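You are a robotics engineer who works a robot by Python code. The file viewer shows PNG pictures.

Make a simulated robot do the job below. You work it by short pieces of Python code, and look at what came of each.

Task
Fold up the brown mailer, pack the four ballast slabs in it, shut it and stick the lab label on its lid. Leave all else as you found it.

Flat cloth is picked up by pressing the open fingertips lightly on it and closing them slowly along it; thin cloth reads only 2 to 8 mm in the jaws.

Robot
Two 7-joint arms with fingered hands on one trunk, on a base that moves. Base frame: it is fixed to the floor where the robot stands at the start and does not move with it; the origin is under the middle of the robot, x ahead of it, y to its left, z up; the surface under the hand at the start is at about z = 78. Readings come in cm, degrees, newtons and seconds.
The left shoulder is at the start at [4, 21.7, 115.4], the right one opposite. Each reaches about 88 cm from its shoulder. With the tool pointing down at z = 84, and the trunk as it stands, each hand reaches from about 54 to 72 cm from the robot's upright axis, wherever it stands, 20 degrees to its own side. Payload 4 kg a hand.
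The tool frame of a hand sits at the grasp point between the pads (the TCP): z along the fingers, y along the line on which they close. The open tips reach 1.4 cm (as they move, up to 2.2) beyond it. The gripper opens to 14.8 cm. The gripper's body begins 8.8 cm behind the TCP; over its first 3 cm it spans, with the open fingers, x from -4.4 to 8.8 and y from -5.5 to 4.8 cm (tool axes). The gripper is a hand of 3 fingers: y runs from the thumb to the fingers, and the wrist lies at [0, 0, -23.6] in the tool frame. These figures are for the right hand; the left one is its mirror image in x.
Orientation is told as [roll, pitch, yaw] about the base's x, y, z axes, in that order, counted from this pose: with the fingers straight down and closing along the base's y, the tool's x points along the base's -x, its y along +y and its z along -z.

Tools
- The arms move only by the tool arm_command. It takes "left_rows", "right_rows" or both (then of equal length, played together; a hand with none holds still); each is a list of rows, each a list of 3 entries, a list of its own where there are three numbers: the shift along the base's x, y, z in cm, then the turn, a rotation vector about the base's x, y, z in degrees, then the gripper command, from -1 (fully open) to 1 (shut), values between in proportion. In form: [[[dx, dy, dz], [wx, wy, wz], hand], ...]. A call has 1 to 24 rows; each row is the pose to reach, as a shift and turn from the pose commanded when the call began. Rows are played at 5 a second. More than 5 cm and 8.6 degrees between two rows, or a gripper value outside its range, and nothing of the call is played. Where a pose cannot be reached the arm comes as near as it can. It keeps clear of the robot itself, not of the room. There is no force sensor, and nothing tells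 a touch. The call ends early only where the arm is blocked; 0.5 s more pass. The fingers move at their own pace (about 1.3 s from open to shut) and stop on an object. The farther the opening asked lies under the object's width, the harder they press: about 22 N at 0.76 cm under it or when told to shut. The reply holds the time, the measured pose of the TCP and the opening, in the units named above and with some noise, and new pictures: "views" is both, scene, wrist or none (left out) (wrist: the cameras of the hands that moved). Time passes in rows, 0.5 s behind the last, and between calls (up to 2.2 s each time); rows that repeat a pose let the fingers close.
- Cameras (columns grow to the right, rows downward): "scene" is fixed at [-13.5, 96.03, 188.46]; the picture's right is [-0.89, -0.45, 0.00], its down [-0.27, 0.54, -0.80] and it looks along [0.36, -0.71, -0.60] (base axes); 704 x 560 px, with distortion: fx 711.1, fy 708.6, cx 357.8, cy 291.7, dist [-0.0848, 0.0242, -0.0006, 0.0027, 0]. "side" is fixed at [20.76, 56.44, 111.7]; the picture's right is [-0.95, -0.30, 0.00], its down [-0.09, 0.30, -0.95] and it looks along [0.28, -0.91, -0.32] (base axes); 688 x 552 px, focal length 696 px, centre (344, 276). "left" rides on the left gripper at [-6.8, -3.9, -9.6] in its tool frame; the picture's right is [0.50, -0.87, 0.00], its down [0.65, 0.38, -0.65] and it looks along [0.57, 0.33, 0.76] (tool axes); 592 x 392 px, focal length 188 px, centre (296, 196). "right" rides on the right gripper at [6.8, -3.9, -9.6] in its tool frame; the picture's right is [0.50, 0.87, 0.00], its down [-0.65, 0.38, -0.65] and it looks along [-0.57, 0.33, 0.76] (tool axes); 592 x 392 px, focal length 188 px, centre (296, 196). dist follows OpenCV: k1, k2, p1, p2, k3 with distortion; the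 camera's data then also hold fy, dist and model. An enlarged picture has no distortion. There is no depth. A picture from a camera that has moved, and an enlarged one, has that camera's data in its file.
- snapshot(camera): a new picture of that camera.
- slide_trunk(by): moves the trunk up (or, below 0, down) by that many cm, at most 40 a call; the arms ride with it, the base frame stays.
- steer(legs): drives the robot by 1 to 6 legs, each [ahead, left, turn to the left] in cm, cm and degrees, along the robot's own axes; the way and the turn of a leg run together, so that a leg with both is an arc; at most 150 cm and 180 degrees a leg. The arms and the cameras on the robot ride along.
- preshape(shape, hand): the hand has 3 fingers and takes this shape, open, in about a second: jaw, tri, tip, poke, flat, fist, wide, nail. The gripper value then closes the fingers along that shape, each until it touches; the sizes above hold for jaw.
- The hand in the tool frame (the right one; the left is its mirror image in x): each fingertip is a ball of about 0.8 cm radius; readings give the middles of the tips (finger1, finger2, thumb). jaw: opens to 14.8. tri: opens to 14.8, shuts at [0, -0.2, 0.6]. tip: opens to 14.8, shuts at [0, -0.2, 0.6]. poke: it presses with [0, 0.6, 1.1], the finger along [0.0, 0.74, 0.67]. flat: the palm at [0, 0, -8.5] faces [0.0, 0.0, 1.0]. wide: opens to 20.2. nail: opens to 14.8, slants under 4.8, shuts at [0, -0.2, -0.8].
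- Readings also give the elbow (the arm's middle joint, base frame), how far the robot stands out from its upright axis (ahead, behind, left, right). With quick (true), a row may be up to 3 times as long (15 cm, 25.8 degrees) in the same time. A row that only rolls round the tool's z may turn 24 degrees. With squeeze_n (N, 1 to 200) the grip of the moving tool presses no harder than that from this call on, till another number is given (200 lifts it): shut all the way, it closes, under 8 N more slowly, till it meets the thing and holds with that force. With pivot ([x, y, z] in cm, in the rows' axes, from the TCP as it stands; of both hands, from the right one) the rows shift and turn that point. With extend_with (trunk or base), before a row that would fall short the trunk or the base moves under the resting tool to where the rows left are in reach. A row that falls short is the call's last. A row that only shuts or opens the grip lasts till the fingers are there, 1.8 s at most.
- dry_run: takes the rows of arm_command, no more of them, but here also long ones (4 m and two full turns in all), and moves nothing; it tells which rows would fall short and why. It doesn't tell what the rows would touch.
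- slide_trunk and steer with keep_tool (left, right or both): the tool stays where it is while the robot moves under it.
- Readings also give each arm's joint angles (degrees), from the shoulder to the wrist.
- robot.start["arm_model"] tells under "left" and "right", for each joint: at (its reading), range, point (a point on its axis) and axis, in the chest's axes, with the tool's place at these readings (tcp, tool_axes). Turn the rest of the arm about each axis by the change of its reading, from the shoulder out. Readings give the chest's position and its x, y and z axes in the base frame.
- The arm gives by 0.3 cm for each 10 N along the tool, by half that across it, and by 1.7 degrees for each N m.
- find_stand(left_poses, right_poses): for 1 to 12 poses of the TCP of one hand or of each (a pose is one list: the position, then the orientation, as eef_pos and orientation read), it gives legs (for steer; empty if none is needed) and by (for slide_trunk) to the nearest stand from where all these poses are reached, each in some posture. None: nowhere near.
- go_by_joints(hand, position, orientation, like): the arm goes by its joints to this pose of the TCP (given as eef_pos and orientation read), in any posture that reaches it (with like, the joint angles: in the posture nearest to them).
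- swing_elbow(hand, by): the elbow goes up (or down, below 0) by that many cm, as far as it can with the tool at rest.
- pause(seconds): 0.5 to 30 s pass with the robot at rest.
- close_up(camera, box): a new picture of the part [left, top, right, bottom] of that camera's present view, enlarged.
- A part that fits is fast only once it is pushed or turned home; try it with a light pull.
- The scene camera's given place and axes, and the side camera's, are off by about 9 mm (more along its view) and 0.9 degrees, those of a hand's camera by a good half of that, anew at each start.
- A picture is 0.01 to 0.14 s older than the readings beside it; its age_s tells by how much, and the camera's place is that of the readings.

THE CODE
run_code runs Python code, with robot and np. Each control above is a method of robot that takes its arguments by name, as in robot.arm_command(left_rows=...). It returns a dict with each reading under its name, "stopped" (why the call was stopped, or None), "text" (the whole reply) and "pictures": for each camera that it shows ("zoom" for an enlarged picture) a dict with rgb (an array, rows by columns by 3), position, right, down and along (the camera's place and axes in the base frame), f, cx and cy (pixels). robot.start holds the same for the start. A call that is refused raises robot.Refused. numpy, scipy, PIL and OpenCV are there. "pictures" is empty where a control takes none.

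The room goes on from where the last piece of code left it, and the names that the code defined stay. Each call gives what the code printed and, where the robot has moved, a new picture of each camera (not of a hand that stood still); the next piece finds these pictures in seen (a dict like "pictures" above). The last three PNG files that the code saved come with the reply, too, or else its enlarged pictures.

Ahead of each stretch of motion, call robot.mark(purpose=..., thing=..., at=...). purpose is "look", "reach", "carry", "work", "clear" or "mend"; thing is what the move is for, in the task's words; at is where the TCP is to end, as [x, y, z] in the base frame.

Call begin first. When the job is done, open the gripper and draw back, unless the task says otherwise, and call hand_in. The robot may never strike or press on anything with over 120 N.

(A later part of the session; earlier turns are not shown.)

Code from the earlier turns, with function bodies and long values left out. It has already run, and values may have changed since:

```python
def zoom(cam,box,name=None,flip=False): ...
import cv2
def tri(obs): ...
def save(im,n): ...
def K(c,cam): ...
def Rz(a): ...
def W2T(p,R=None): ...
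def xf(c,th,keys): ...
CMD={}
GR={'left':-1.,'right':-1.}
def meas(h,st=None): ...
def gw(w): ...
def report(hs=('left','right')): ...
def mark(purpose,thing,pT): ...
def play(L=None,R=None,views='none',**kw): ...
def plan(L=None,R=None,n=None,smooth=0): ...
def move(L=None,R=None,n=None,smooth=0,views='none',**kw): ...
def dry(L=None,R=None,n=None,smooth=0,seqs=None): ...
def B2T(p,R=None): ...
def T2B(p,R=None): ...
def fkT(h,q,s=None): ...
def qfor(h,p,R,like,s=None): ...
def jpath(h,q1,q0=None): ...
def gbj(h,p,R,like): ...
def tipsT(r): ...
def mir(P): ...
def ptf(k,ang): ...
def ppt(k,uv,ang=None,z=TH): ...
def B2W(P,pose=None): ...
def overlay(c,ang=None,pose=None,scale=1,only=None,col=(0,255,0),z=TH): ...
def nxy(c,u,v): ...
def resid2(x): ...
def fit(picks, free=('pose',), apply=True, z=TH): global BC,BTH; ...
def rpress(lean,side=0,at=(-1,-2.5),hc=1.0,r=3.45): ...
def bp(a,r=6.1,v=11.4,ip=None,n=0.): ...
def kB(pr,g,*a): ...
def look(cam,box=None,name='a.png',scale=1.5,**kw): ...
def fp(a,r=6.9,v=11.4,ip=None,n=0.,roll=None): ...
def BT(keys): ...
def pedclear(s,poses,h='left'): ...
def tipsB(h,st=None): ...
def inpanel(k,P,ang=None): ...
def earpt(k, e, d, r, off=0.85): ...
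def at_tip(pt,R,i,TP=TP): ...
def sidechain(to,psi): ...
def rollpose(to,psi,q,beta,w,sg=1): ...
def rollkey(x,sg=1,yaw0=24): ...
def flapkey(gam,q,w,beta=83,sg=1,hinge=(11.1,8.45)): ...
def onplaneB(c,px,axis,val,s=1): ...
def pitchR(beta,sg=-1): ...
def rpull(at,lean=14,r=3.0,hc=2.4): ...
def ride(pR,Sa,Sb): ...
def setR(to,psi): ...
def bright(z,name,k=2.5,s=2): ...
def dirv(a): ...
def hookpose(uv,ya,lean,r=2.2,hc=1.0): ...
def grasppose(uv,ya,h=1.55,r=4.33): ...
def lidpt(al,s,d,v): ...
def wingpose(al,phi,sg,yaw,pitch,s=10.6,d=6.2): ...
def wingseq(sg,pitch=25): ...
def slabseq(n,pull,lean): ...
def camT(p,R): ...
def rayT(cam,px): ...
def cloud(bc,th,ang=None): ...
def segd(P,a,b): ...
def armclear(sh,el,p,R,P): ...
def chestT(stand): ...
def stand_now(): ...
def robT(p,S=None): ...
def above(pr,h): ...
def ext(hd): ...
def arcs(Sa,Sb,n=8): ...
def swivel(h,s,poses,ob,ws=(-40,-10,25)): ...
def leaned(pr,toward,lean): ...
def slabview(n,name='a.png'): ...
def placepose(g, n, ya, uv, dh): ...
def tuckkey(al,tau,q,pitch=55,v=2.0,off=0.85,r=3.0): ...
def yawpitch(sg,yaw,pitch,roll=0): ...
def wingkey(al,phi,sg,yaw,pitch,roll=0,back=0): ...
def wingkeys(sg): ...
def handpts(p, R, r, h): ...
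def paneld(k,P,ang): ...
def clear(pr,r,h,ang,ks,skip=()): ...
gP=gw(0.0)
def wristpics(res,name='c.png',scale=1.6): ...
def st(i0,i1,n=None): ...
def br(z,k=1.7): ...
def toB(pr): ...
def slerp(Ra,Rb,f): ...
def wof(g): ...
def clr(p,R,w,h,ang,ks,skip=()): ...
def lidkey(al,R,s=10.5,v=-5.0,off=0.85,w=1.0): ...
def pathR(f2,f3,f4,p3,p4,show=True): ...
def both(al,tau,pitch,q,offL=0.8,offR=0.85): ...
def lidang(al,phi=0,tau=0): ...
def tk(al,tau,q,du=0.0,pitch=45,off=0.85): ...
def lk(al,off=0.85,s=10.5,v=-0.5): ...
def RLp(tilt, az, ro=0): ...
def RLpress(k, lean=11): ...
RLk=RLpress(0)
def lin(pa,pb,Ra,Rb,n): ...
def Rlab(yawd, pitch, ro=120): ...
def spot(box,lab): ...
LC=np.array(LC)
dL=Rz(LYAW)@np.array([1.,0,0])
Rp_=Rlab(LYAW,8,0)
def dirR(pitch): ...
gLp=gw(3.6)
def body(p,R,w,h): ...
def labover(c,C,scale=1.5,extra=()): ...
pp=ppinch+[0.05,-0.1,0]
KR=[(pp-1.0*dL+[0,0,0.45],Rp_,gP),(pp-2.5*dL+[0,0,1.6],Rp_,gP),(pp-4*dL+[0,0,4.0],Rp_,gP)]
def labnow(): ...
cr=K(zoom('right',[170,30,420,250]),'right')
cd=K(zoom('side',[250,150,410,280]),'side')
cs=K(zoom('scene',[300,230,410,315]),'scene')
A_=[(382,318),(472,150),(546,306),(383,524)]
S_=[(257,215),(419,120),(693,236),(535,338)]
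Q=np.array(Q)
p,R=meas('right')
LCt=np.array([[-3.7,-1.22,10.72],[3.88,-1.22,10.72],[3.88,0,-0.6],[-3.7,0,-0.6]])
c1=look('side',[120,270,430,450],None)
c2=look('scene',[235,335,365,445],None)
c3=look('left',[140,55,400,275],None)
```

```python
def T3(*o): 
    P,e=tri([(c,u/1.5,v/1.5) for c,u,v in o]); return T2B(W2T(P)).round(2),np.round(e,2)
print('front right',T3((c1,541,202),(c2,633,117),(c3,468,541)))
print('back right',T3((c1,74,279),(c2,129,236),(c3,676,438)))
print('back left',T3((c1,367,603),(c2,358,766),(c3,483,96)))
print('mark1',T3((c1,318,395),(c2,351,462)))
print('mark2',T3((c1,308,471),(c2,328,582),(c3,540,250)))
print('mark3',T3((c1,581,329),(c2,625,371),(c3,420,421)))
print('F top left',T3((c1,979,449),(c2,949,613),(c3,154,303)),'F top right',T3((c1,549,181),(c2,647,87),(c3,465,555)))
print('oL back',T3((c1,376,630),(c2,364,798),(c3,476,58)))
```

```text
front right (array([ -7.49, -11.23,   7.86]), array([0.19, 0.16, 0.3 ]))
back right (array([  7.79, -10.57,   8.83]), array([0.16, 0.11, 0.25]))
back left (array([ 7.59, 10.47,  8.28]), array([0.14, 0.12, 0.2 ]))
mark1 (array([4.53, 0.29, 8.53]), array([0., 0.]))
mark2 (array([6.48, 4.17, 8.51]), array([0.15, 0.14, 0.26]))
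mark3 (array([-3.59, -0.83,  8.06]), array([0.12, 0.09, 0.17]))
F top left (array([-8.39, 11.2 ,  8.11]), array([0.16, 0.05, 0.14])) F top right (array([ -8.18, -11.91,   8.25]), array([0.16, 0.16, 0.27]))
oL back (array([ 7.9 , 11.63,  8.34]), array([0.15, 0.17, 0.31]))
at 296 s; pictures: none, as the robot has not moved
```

```python
PP=[]
for nm,a,b in (('FR',(541,202),(633,117)),('BR',(74,279),(129,236)),('BL',(367,603),(358,766)),('m1',(318,395),(351,462)),('m2',(308,471),(328,582)),('m3',(581,329),(625,371)),('Ftl',(979,449),(949,613)),('Ftr',(549,181),(647,87)),('oLb',(376,630),(364,798))):
    o=T3((c1,*a),(c2,*b)); print(nm,o); PP.append(o[0])
PP=np.array(PP[:6]); cf=np.linalg.lstsq(np.c_[np.ones(6),PP[:,0]],PP[:,2],rcond=None)[0]; print(cf)
def lidh(u): return cf[0]+cf[1]*u
SPOT=np.array([0.1,-2.0])
def placekey(th,lift=0.0):
    R=Rlab(0,th+6.15,0); far=(LCt[0]+LCt[1])/2; uf=SPOT[0]+5.7
    return np.array([uf,SPOT[1],lidh(uf)+0.05+lift])-R@far,R
for th in (9,11,13,15):
    p,R=placekey(th); pts=handpts(p,R,0.6,'right')
    cl_=[(P[2]-rad-(lidh(P[0]) if P[0]>-7.4 else 8.35)) if P[0]>-8.4 else np.hypot(P[0]+8.4,P[2]-8.35)-rad for P,rad in pts[:12]]
    print(th,p.round(2),np.round(cl_[:6],2),'near edge',(p+R@(LCt[2]+LCt[3])/2).round(2))
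```

```text
FR (array([ -7.46, -10.76,   8.09]), array([0., 0.]))
BR (array([  7.64, -10.77,   8.61]), array([0., 0.]))
BL (array([ 7.63, 10.9 ,  8.59]), array([0.01, 0.01]))
m1 (array([4.53, 0.29, 8.53]), array([0., 0.]))
m2 (array([6.45, 4.49, 8.66]), array([0.01, 0.01]))
m3 (array([-3.56, -0.53,  8.25]), array([0.01, 0.01]))
Ftl (array([-8.25, 11.55,  8.42]), array([0.01, 0.01]))
Ftr (array([ -8.15, -11.48,   8.46]), array([0.02, 0.02]))
oLb (array([ 7.81, 11.85,  8.45]), array([0.01, 0.01]))
[8.37 0.04]
9 [-4.87 -1.91 10.24] [ 0.81  0.51  0.21 -0.25  0.12  2.33] near edge [-5.45 -2.   10.4 ]
11 [-4.8  -1.91 10.62] [1.17 0.91 0.64 0.24 0.45 2.57] near edge [-5.38 -2.   10.79]
13 [-4.73 -1.91 10.98] [1.52 1.3  1.07 0.72 0.85 2.88] near edge [-5.29 -2.   11.18]
15 [-4.64 -1.91 11.35] [1.87 1.69 1.5  1.2  1.3  3.23] near edge [-5.2  -2.   11.57]
at 296 s; pictures: none, as the robot has not moved
```

```python
TH_L=12.5
kp=placekey(TH_L); kh=placekey(TH_L,2.5)
def Lpress(u,hsurf,v=SPOT[1],R=RLk,w=3.6):
    T=tipsT((w+1.6)/2)@R.T; m=T[:2].mean(0)
    return np.array([u,v,hsurf+0.9])-m,R
upin=SPOT[0]+5.7-1.0; hpin=lidh(SPOT[0]+5.7)+0.05+1.0*np.tan(np.radians(TH_L))
pr0,Rr0=CMD['right']; khT=B2T(*kh)
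KR=[(np.array([6.5,-14,13.5]),slerp(Rr0,khT[1],0.3),gP),(np.array([1.0,1.0,14.3]),slerp(Rr0,khT[1],0.7),gP),(khT[0],khT[1],gP)]
KL=[kB(Lpress(upin,hpin+5.5),gLp)]
_,r=plan(None,KR,smooth=1.5,n=16); l,_=plan(KL,None,n=6); l=[(*CMD['left'],GR['left'])]*10+l
for a,b in list(zip(l,r))[1::2]:
    Lp=body(a[0],a[1],3.6,'left'); Rp=body(b[0],b[1],0,'right'); C=b[0]+LCt@b[1].T
    print(T2B(b[0]).round(1),'label h',C[:,2].min().round(1),'LR %.1f'%min(np.linalg.norm(x-y)-ra-rb for x,ra in Lp for y,rb in Rp),'Rmin %.1f'%min(x[2]-ra for x,ra in Rp),'Lmin %.1f'%min(x[2]-ra for x,ra in Lp))
a=B2T(*Lpress(upin,hpin)); b=B2T(*kp); print('final LR %.1f'%min(np.linalg.norm(x-y)-ra-rb for x,ra in body(*a,3.6,'left') for y,rb in body(*b,0,'right')))
dry(seqs=(l+[kB(Lpress(upin,hpin),gLp)],r+[kB(kp,gP)]))
```

```text
[-29.  -30.3  12.1] label h 11.6 LR 36.7 Rmin 8.1 Lmin 17.5
[-25.8 -25.8  13. ] label h 12.2 LR 33.1 Rmin 9.1 Lmin 17.5
[-22.5 -21.4  13.5] label h 12.4 LR 29.4 Rmin 10.0 Lmin 17.5
[-19.2 -16.9  13.9] label h 12.5 LR 25.3 Rmin 10.7 Lmin 17.5
[-15.7 -12.7  14.1] label h 12.4 LR 20.9 Rmin 11.1 Lmin 17.5
[-11.9  -8.6  14. ] label h 12.1 LR 14.6 Rmin 11.3 Lmin 16.6
[-7.9 -4.8 13.7] label h 11.6 LR 9.1 Rmin 11.2 Lmin 15.4
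[-4.7 -1.9 13.4] label h 11.1 LR 6.3 Rmin 11.1 Lmin 14.5
final LR 4.8
17 rows; every row is in reach
left fingertips at the last pose, as now bent (base frame): [[47.5, 7.6, 87.8], [50.9, 4.6, 87.8], [51.7, 9.0, 88.5]]
right fingertips at the last pose, as now bent (base frame): [[43.5, -1.2, 88.3], [42.8, -0.5, 88.3], [43.4, -0.6, 89.3]]
at 296 s; pictures: scene, side
```

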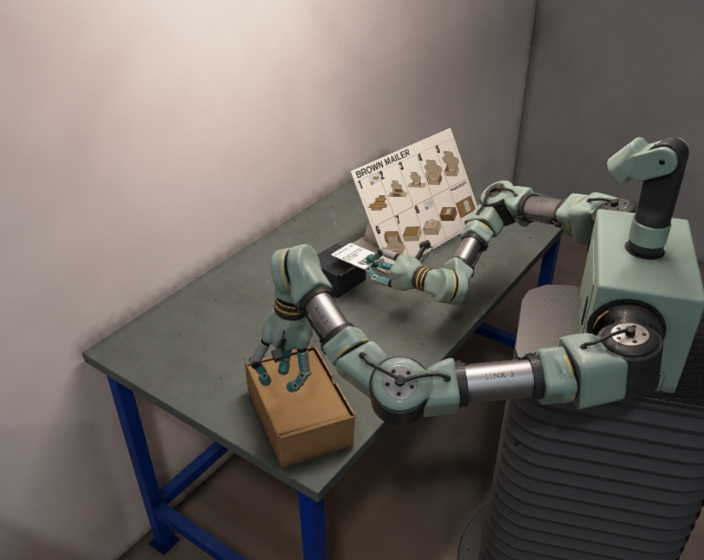

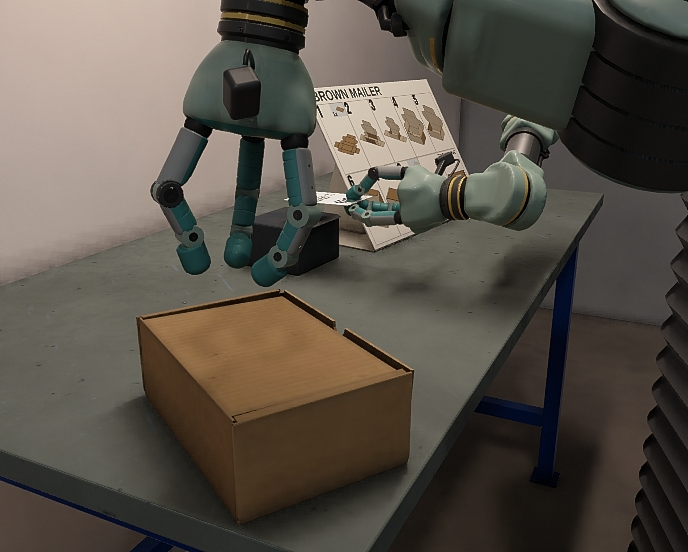

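```python
mark('carry','lab label',B2T(*kp)[0])
res=play(l,r,views='both'); report()
TGT=np.array([B2T([SPOT[0]+a,SPOT[1]+b,lidh(SPOT[0]+a)]) for a,b in((5.7,3.79),(5.7,-3.79),(-5.7,-3.79),(-5.7,3.79))])
ex=[(TGT,(255,0,0))]
cd=K(zoom('side',[160,200,440,400]),'side'); save(labover(cd,labnow(),1.5,ex),'a.png')
cs=K(zoom('scene',[235,320,375,440]),'scene'); save(labover(cs,labnow(),1.5,ex),'b.png')
cl=K(zoom('left',[120,60,480,330]),'left'); save(labover(cl,labnow(),1.5,ex),'c.png')
print(T2B(labnow()).round(2))
```

```text
t 300.4 stopped None
left T [ 4.36 23.09 16.11] off [-0.1   0.07  0.03] [-0.08  0.05  0.27] w 3.67 q [  84.    7.  -54.   42.   94. -129.  -71.] tips [[-2.31, 1.28, 0.53], [2.3, 1.31, 0.61], [0.0, -2.54, 0.64]]
right T [-1.39 13.98 13.43] off [-0.05 -0.04  0.04] [0.01 0.11 0.07] w 0.02 q [  92.   15. -119.  104.   10.  -56.  -54.] tips [[0.45, 0.33, 0.53], [-0.5, 0.42, 0.47], [0.01, -0.61, 0.51]]
[[ 5.74  1.83 11.16]
 [ 5.74 -5.75 11.14]
 [-5.37 -5.77 13.62]
 [-5.38  1.81 13.63]]
at 300 s; pictures: scene, right, left, side, a.png, b.png, c.png
```

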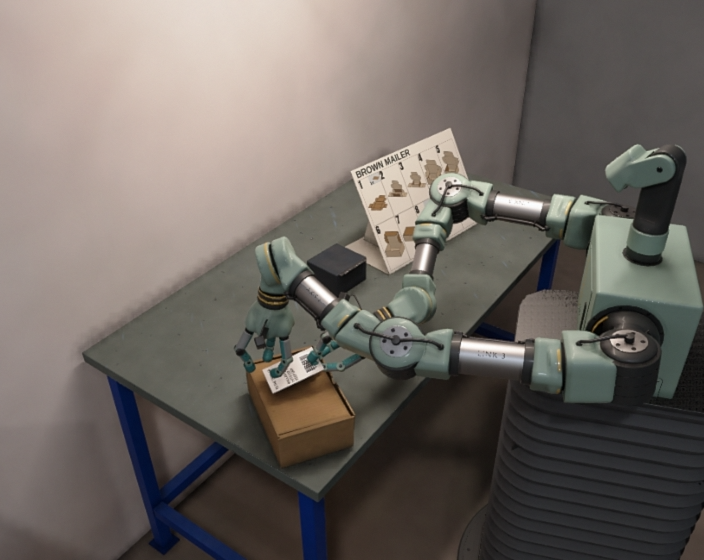

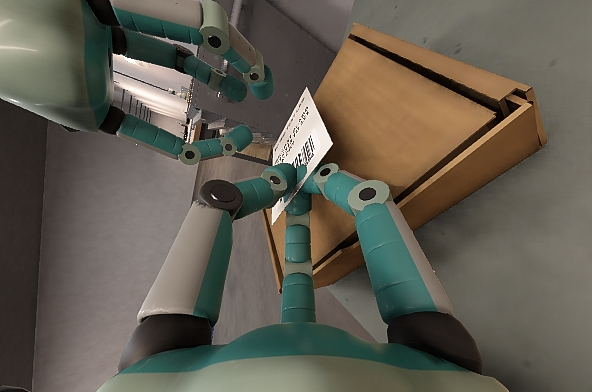

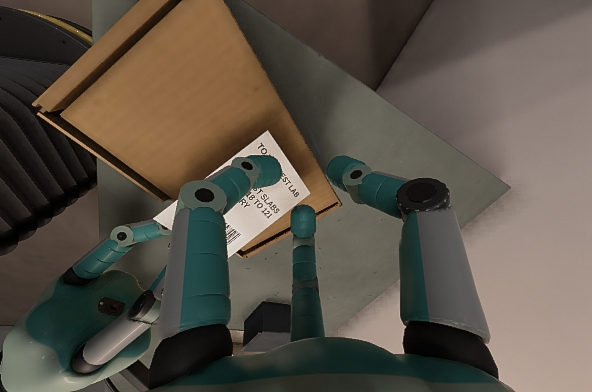

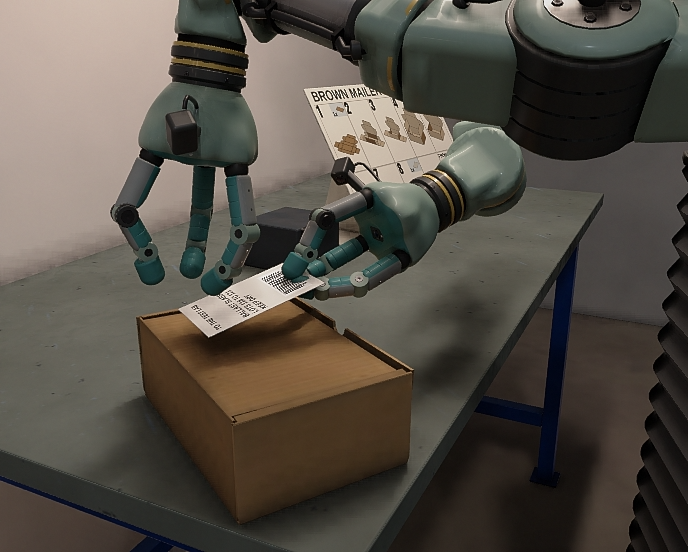

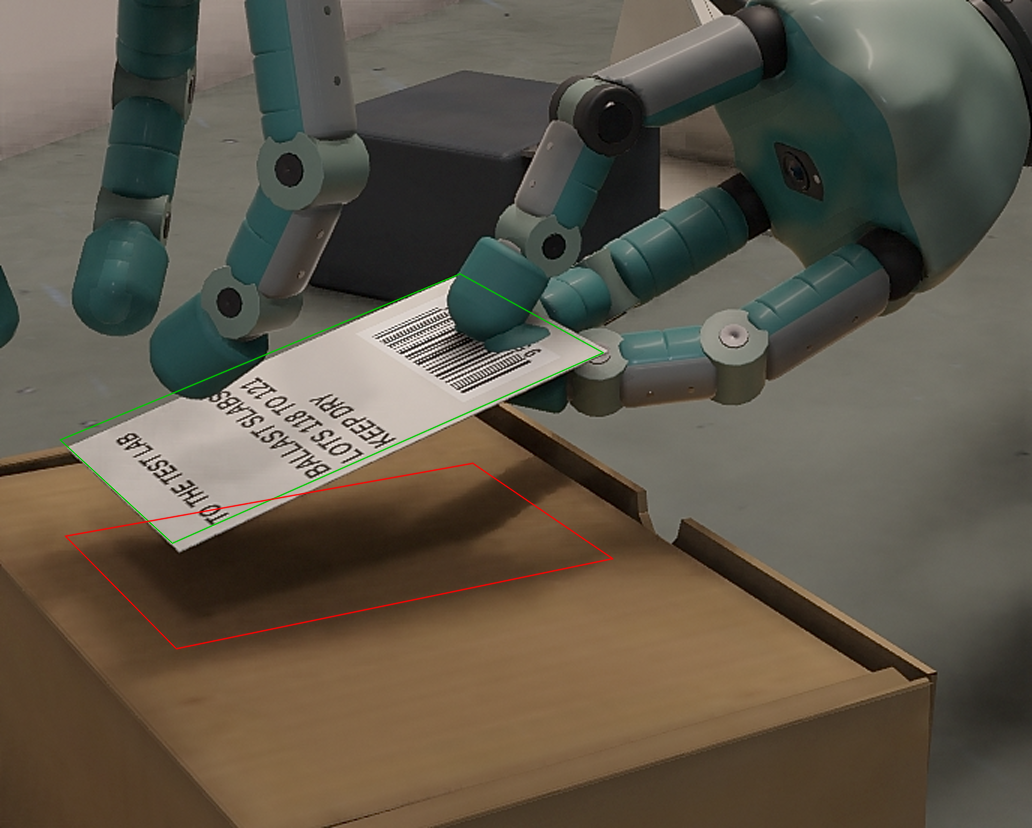

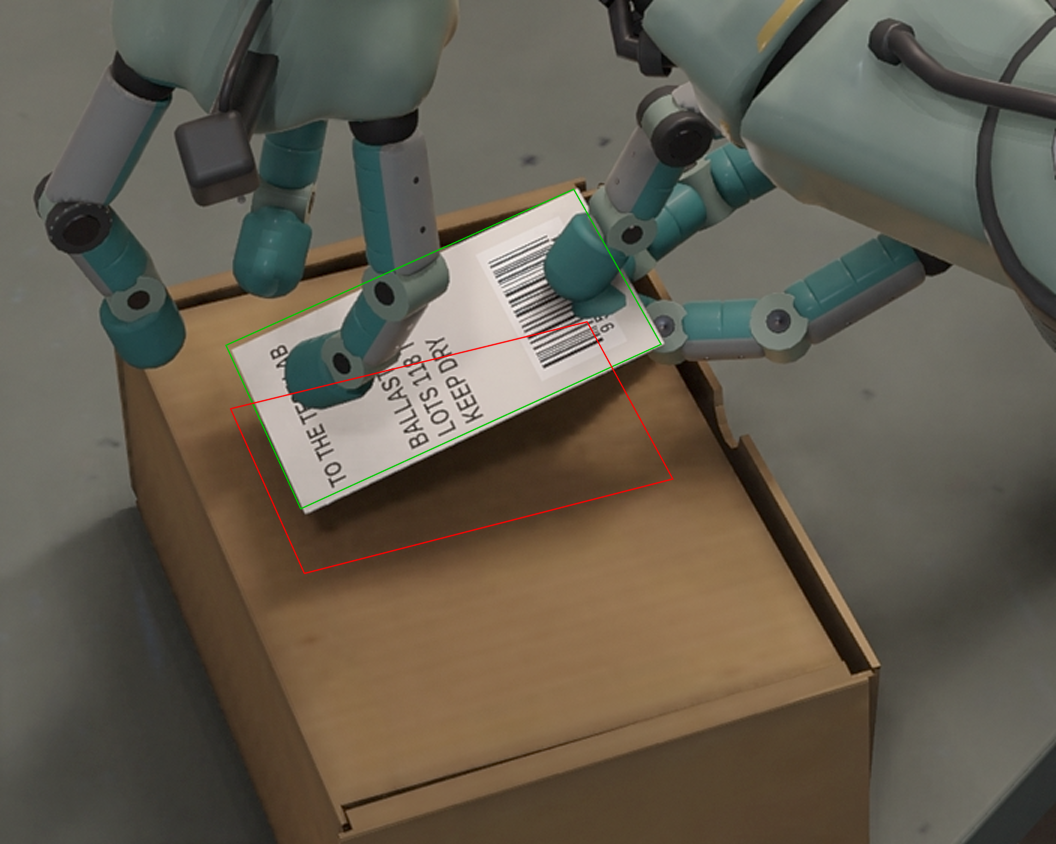

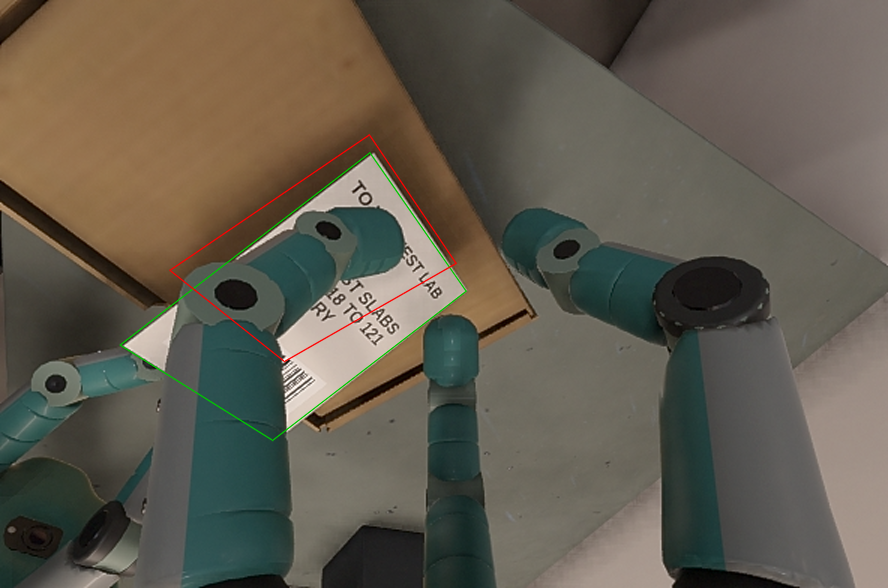

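```python
fa=T3((cd,179,552),(cs,305,513)); fb=T3((cd,67,448),(cs,227,348)); na=T3((cd,609,352),(cs,663,344)); print(fa,fb,na)
far=(fa[0]+fb[0])/2; want=np.array([SPOT[0]+5.7,SPOT[1],lidh(SPOT[0]+5.7)+0.06]); dlt=want-far; print(dlt)
kp2=(kh[0]+dlt,kh[1])
kL=Lpress(upin,hpin+0.02); kLh=Lpress(upin,hpin+1.6)
l,r=plan([kB(kLh,gLp)],[kB(kp2,gP)],n=4)
l+= [kB(Lpress(upin,hpin+0.6),gLp),kB(kL,gLp)]
mark('carry','lab label',B2T(*kp2)[0])
res=play(l,r,views='both'); report()
print(tipsB('left').round(2),tipsB('right').round(2))
cd=K(zoom('side',[160,240,400,400]),'side'); save(labover(cd,labnow(),1.5,ex),'a.png')
cs=K(zoom('scene',[235,330,375,440]),'scene'); save(labover(cs,labnow(),1.5,ex),'b.png')
cr=K(zoom('right',[170,30,420,250]),'right'); save(labover(cr,labnow(),1.5,ex),'c.png')
```

```text
(array([ 5.6 ,  1.79, 10.9 ]), array([0.01, 0.01])) (array([ 5.62, -5.89, 10.87]), array([0.07, 0.07])) (array([-5.44,  1.91, 13.68]), array([0.04, 0.04]))
[ 0.19  0.05 -2.26]
t 301.9 stopped None
left T [ 4.31 23.14 10.85] off [-0.16  0.12  0.25] [-0.08  0.05  0.27] w 3.67 q [  79.    8.  -55.   43.   89. -122.  -74.] tips [[-2.31, 1.28, 0.53], [2.17, 1.3, 0.57], [0.0, -2.54, 0.64]]
right T [-1.34 14.22 11.18] off [-0.06  0.02  0.04] [0.01 0.11 0.07] w 0.02 q [  88.   14. -119.  101.    7.  -56.  -54.] tips [[0.45, 0.33, 0.53], [-0.5, 0.42, 0.47], [0.01, -0.61, 0.51]]
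[[ 4.81  0.51 10.09]
 [ 4.82 -3.97 10.04]
 [ 8.6  -1.78 10.7 ]] [[-4.18 -2.25 10.7 ]
 [-4.26 -1.3  10.63]
 [-3.89 -1.81 11.59]]
at 302 s; pictures: scene, right, left, side, a.png, b.png, c.png
```

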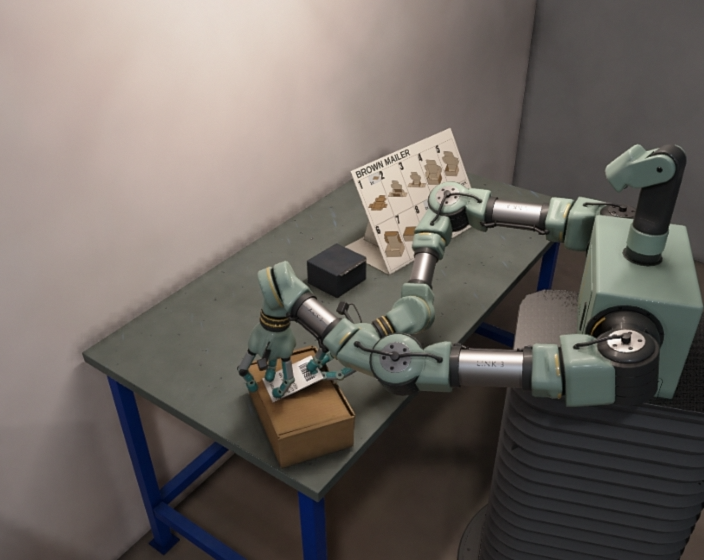

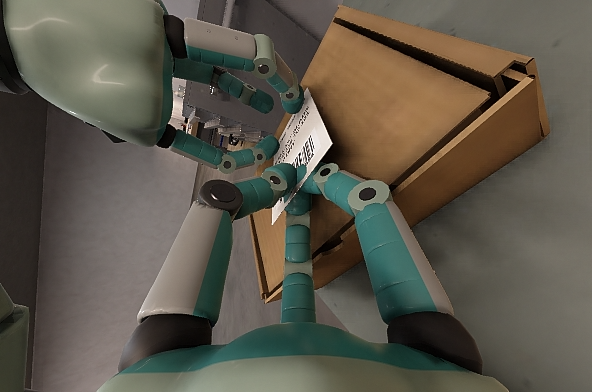

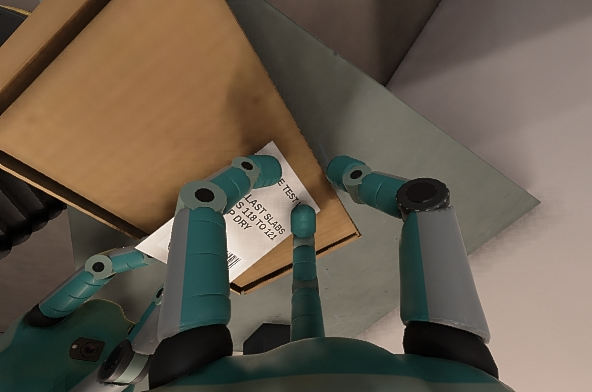

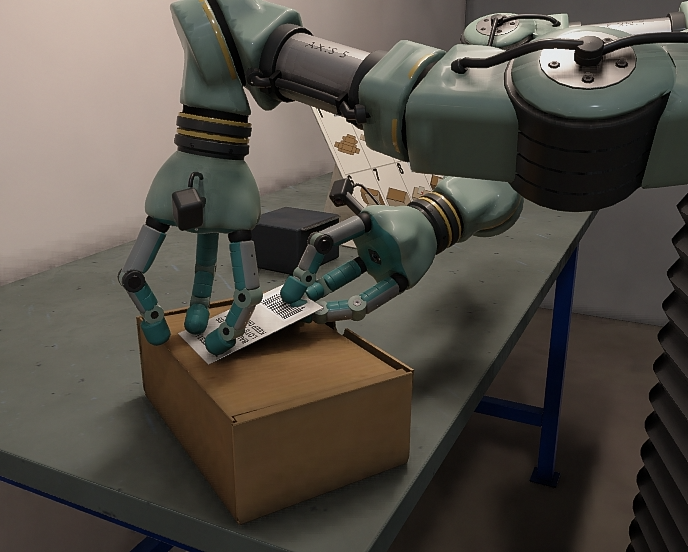

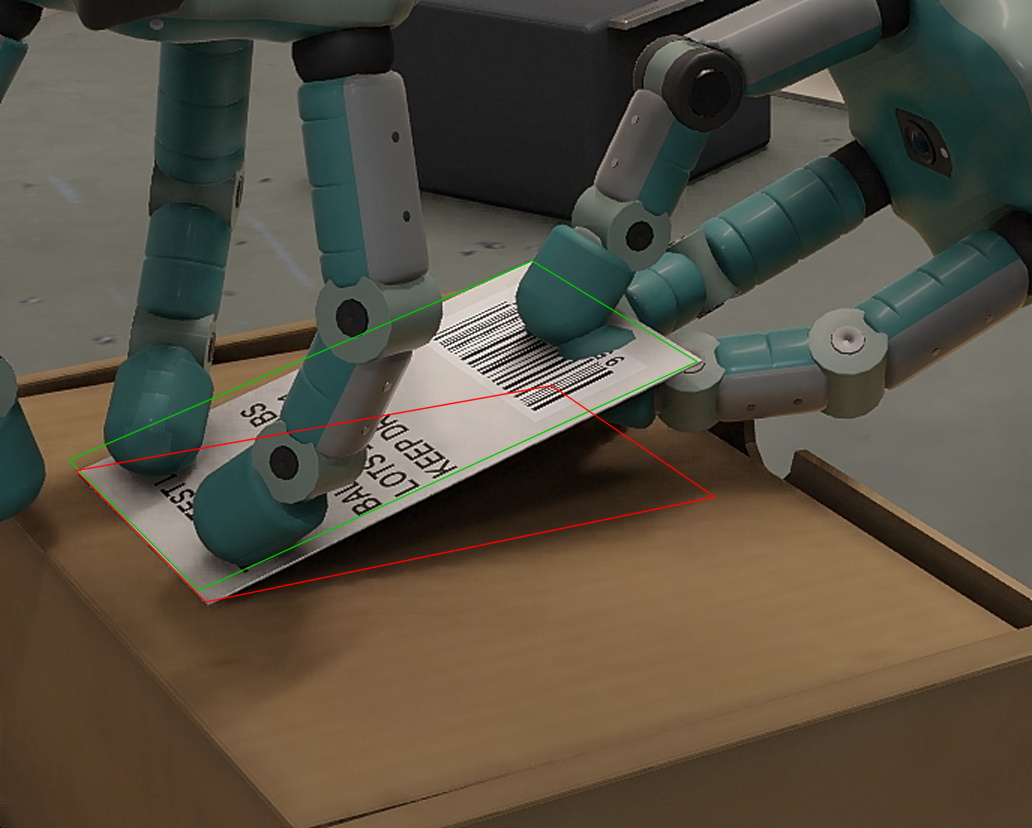

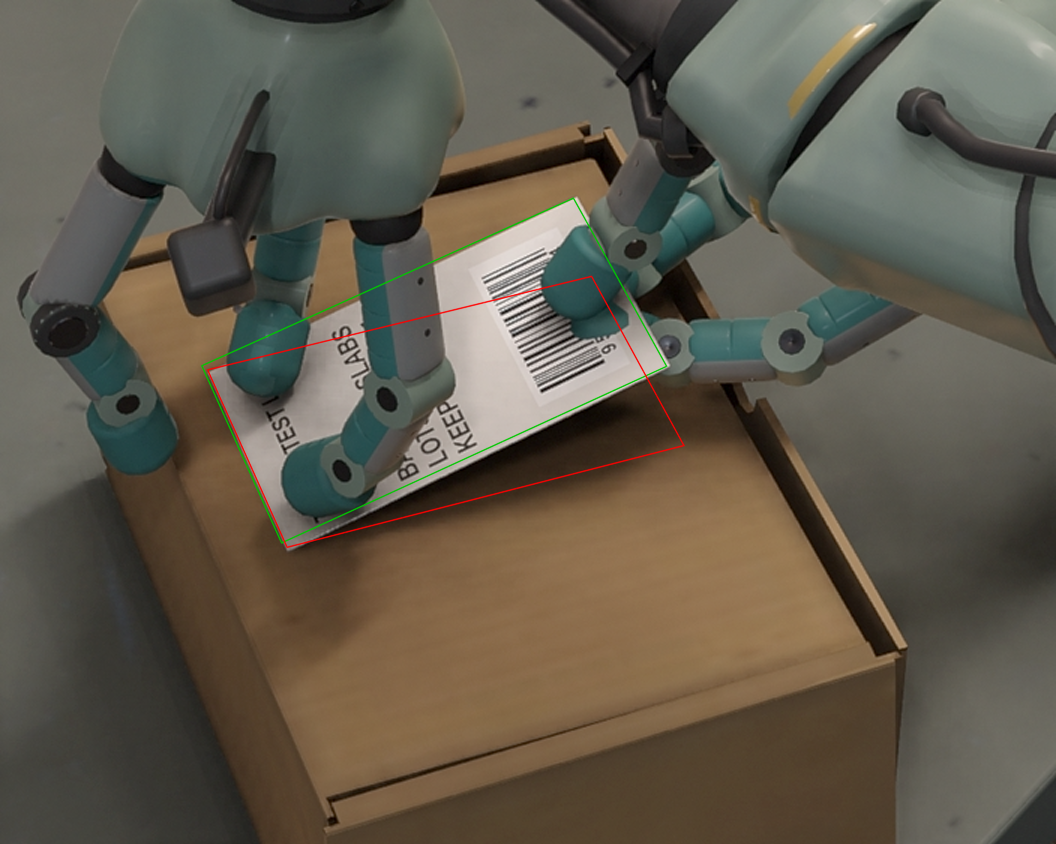

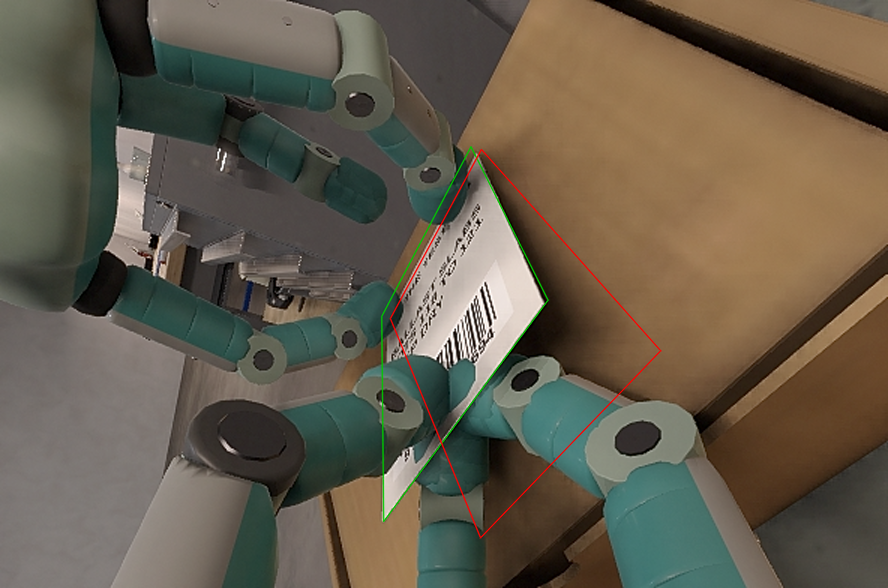

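```python
cd=K(zoom('side',[170,295,260,370]),'side'); save(br(cd['rgb'],1.3),'a.png')
cr=K(zoom('right',[245,70,335,175]),'right'); save(br(cr['rgb'],1.0),'b.png')
sn=robot.snapshot(camera='left'); print([k for k in sn.keys()]); print(sn['text'][:600])
```

```text
['stopped', 'text', 'taken', 'pictures']
taken
at 302 s; pictures: a.png, b.png
```

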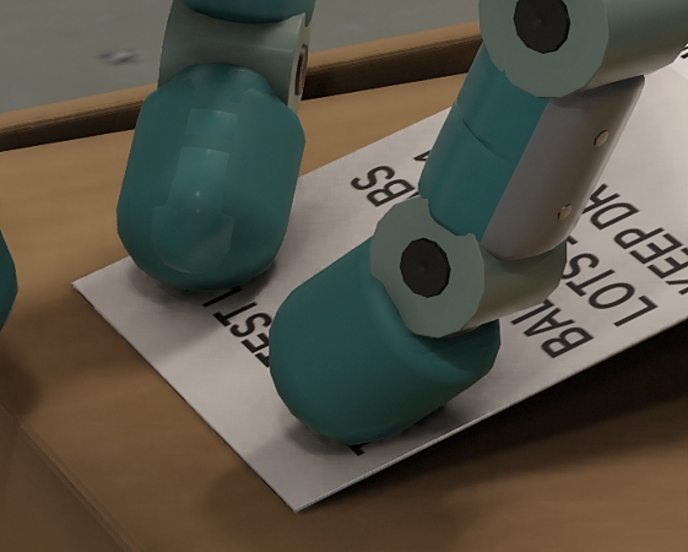

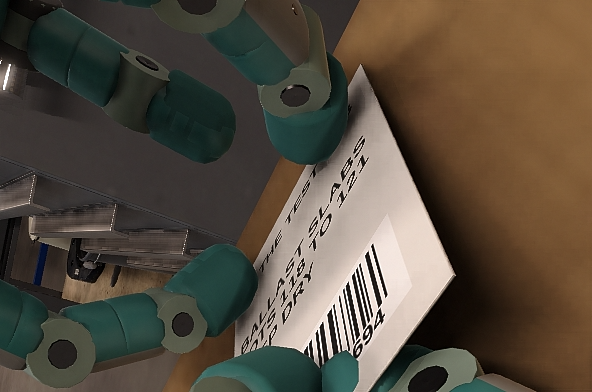

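```python
g16=gw(1.6)
pR,RR=T2B(*CMD['right'])
L1=kB(Lpress(upin,hpin-0.25),gLp); L2=kB(Lpress(upin,hpin-0.45),gLp); L3=kB(Lpress(upin,hpin-0.6),gLp)
l=[L1,L1,L1,L2,L3,L3]
r=[(*CMD['right'],gP),(*CMD['right'],g16),kB((pR+[-0.7,0,-0.1],RR),g16),kB((pR+[-1.7,0,-0.15],RR),g16),kB((pR+[-3.2,0,0],RR),g16),kB((pR+[-5,0,0.6],RR),g16)]
mark('clear','lab label',r[-1][0])
res=play(l,r,views='both'); report()
print(tipsB('left').round(2),tipsB('right').round(2))
cd=K(zoom('side',[160,240,400,400]),'side'); save(labover(cd,TGT,1.5),'a.png')
cs=K(zoom('scene',[235,330,375,440]),'scene'); save(labover(cs,TGT,1.5),'b.png')
cr=K(zoom('right',[170,30,420,250]),'right'); save(labover(cr,TGT,1.5),'c.png')
```

```text
t 304.4 stopped None
left T [ 4.29 23.03 10.52] off [-0.18  0.02  0.54] [-0.14 -0.03  0.27] w 3.59 q [  79.    8.  -55.   43.   89. -121.  -75.] tips [[-2.31, 1.28, 0.53], [2.17, 1.3, 0.57], [0.0, -2.54, 0.64]]
right T [-4.03  9.99 11.73] off [-0.07  0.02 -0.01] [ 0.07  0.2  -0.13] w 1.58 q [  88.   20. -119.  113.    8.  -64.  -54.] tips [[1.33, 0.82, 0.59], [-1.42, 0.81, 0.66], [-0.03, -1.58, 0.65]]
[[ 4.72  0.46  9.75]
 [ 4.73 -4.02  9.72]
 [ 8.5  -1.83 10.37]] [[-9.29 -3.12 10.76]
 [-9.21 -0.37 10.76]
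 [-8.46 -1.77 13.02]]
at 304 s; pictures: scene, right, left, side, a.png, b.png, c.png
```

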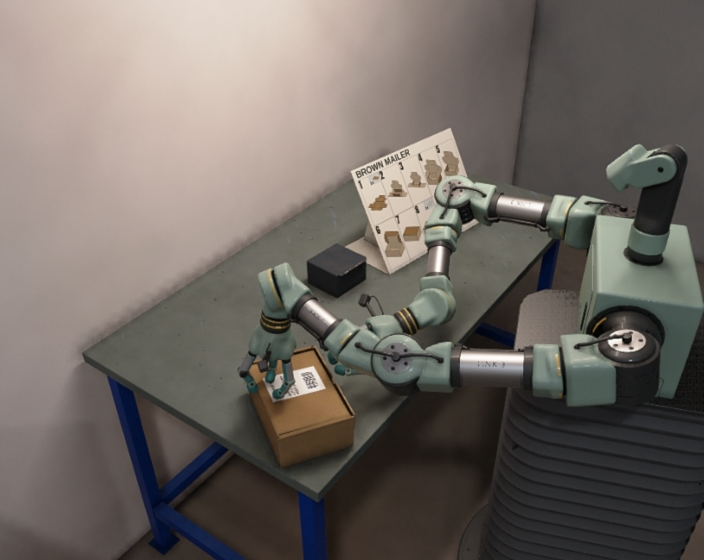

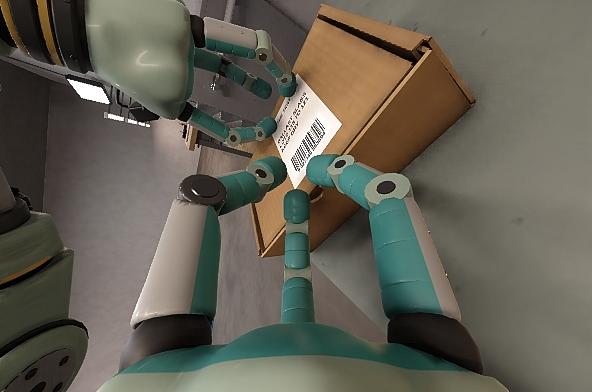

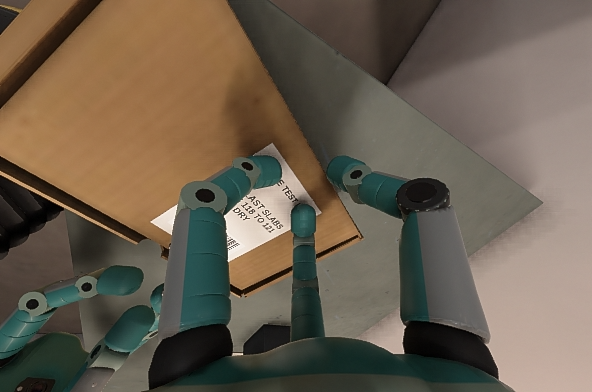

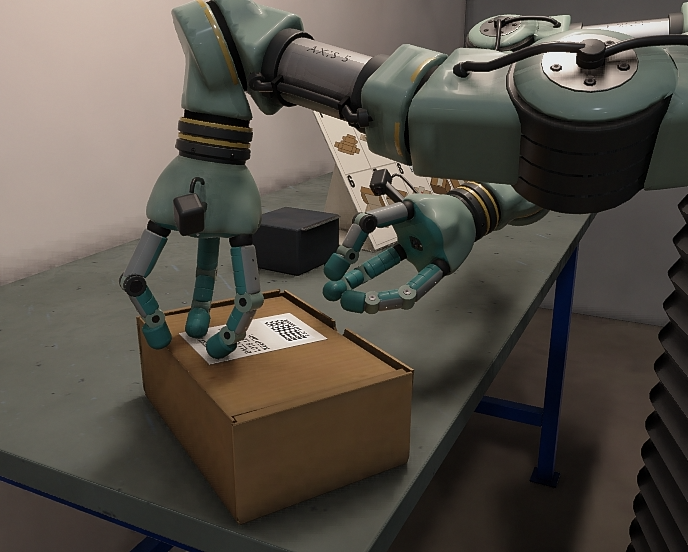

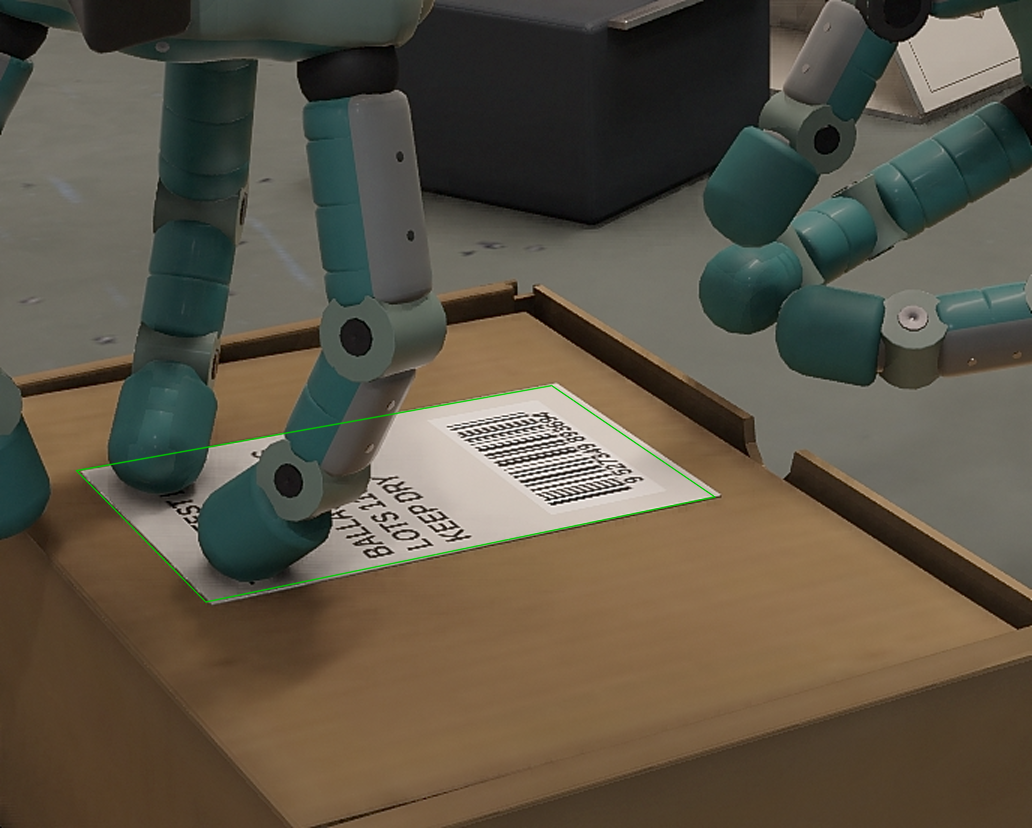

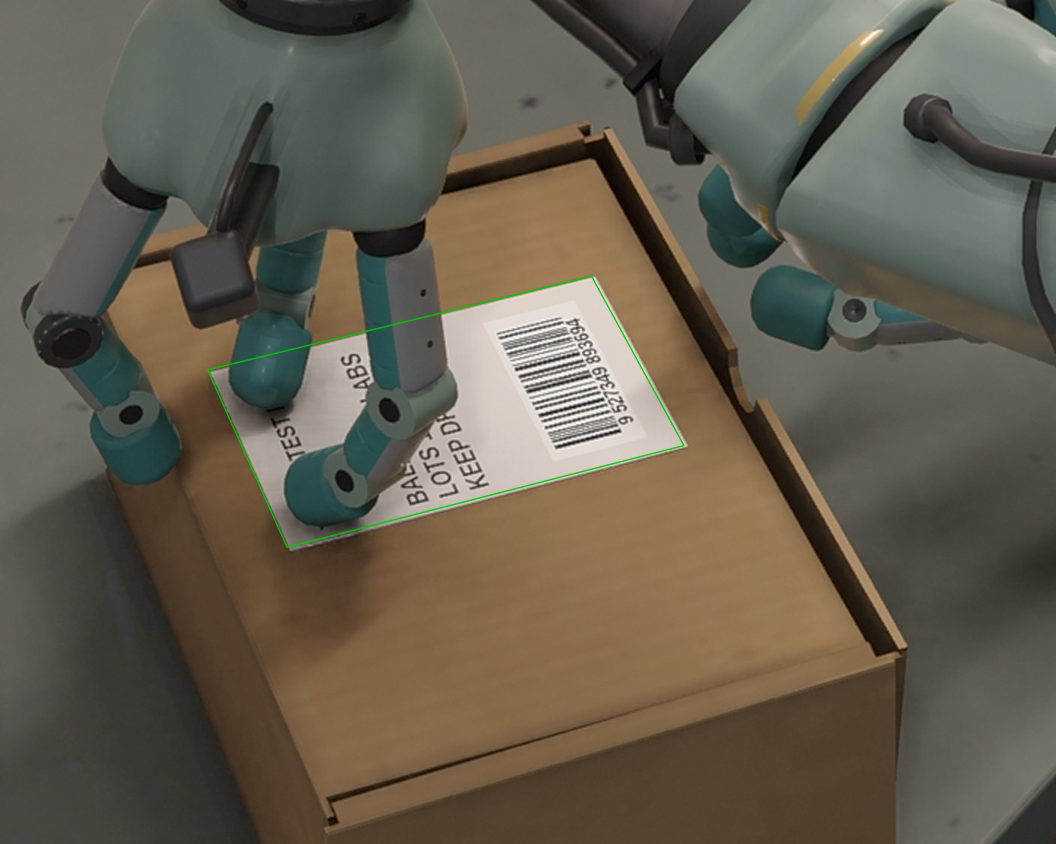

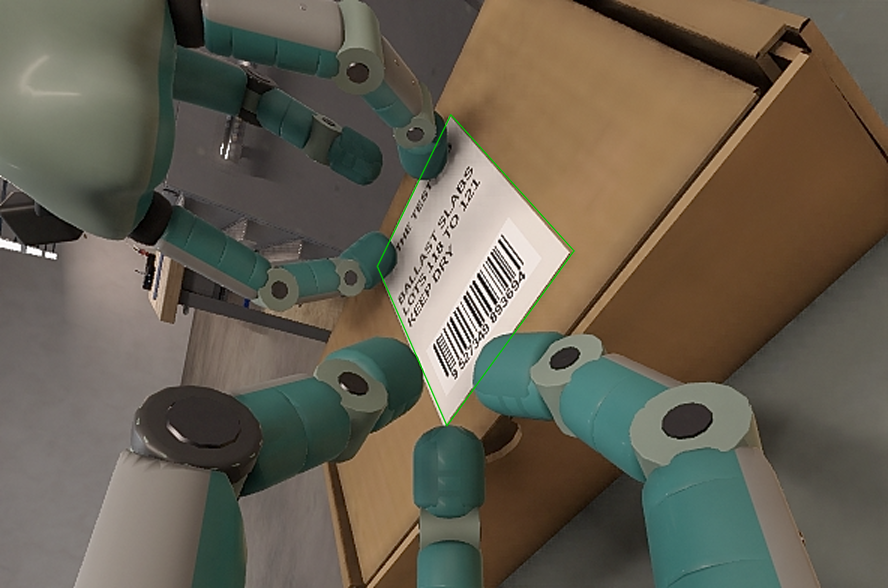

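```python
RLv=RLpress(0,2)
def Ld(u,d,R=RLv): return kB(Lpress(u,lidh(u)+d,R=R),gLp)
l=[Ld(4.7,0.9,RLk),Ld(3.4,1.7,RLpress(0,7)),Ld(1.7,1.1),Ld(1.6,-0.3),Ld(1.6,-0.3),Ld(1.6,-0.3)]
for u0,u1 in ((1.6,-1.5),(-1.5,-4.5)):
    l+=[Ld(u0,1.1),Ld((u0+u1)/2,1.6),Ld(u1,1.1),Ld(u1,-0.3),Ld(u1,-0.3),Ld(u1,-0.3)]
pR,RR=T2B(*CMD['right'])
KR=[kB((pR+[-3,-1,1.5],RR),gw(3)),kB((np.array([-16,-12,16.]),Rz(-14)@RR),-1.0)]
_,r=plan(None,KR,n=9,smooth=1.0); r=r+[r[-1]]*(len(l)-len(r))
for a,b in list(zip(l,r))[::2]:
    Lp=body(a[0],a[1],3.6,'left'); Rp=body(b[0],b[1],wof(b[2]),'right')
    print(T2B(a[0]).round(1),T2B(b[0]).round(1),'LR %.1f'%min(np.linalg.norm(x-y)-ra-rb for x,ra in Lp for y,rb in Rp),'Rmin %.1f'%min(x[2]-ra for x,ra in Rp),'R max u %.1f'%max(T2B(x)[0]+ra for x,ra in Rp))
dry(seqs=(l,r))
```

```text
[ 5.9 -2.  11.2] [-10.9  -2.3  12.4] LR 9.1 Rmin 10.1 R max u -9.0
[ 3.  -2.  11.1] [-13.2  -4.7  13.8] LR 8.8 Rmin 11.1 R max u -10.8
[ 2.9 -2.   9.7] [-14.2  -7.3  14.6] LR 9.1 Rmin 11.2 R max u -11.3
[ 2.9 -2.  11.1] [-15.2  -9.9  15.4] LR 10.7 Rmin 11.2 R max u -11.8
[-0.2 -2.  11. ] [-16. -12.  16.] LR 9.9 Rmin 11.2 R max u -12.2
[-0.2 -2.   9.6] [-16. -12.  16.] LR 9.8 Rmin 11.2 R max u -12.2
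[-0.2 -2.  11. ] [-16. -12.  16.] LR 9.9 Rmin 11.2 R max u -12.2
[-3.2 -2.  10.9] [-16. -12.  16.] LR 7.7 Rmin 11.2 R max u -12.2
[-3.2 -2.   9.5] [-16. -12.  16.] LR 7.4 Rmin 11.2 R max u -12.2
18 rows; every row is in reach
left fingertips at the last pose, as now bent (base frame): [[41.4, 0.6, 86.8], [44.7, -2.4, 86.8], [45.6, 2.0, 86.9]]
right fingertips at the last pose, as now bent (base frame): [[44.1, -17.2, 93.0], [42.5, -14.9, 93.0], [44.0, -15.6, 95.3]]
at 304 s; pictures: scene, side
```

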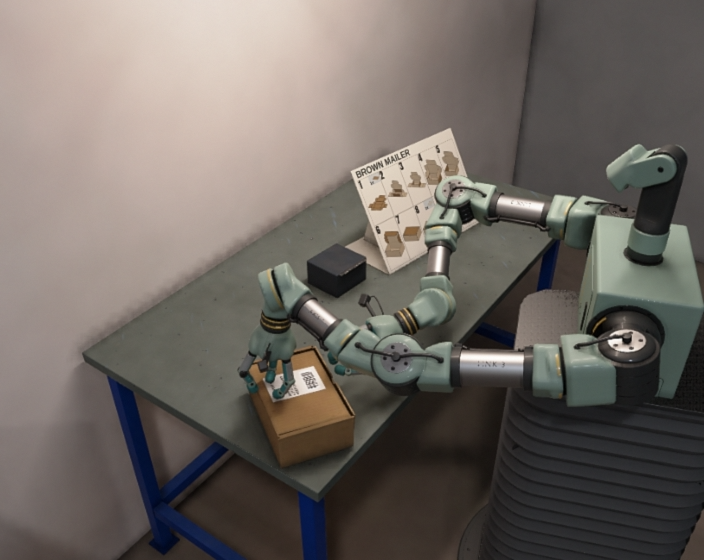

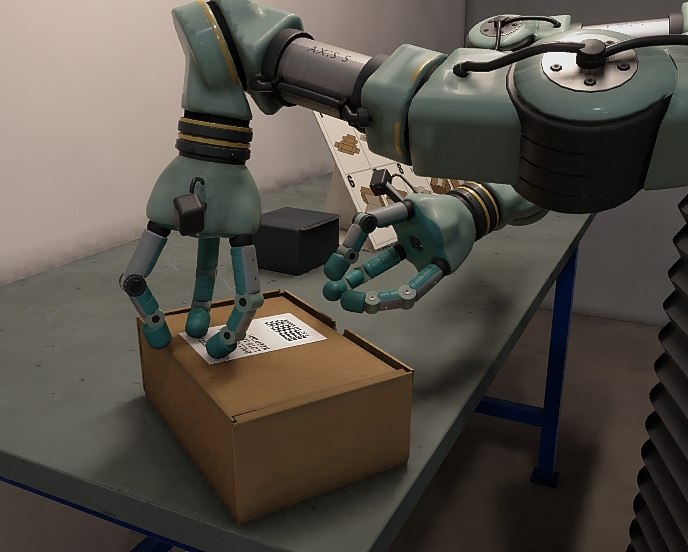

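```python
l1=l[:5]; l2=l[6:]
_,r=plan(None,KR,n=9,smooth=1.0)
mark('work','lab label',l1[-1][0])
res=play(l1,r,views='both'); report()
print(tipsB('left').round(2))
cd=K(zoom('side',[160,240,400,400]),'side'); save(labover(cd,TGT,1.5),'a.png')
cs=K(zoom('scene',[235,330,375,440]),'scene'); save(labover(cs,TGT,1.5),'b.png')
```

```text
t 307.2 stopped None
left T [ 2.73 20.44 10.02] off [-0.09  0.04  0.35] [-0.08  0.05  0.17] w 3.63 q [  78.    6.  -52.   39.   96. -126.  -72.] tips [[-2.24, 1.33, 0.7], [2.17, 1.3, 0.57], [0.0, -2.54, 0.64]]
right T [ 1.18 -0.87 16.06] off [0.01 0.03 0.06] [-0.03  0.32  0.27] w 14.68 q [  93.   33. -118.  124.   17.  -75.  -52.] tips [[7.11, 4.0, 0.6], [-7.06, 4.06, 0.46], [0.05, -8.27, 0.63]]
[[ 1.55  0.33  9.28]
 [ 1.59 -4.08  9.41]
 [ 5.42 -1.9   9.46]]
at 307 s; pictures: scene, right, left, side, a.png, b.png
```

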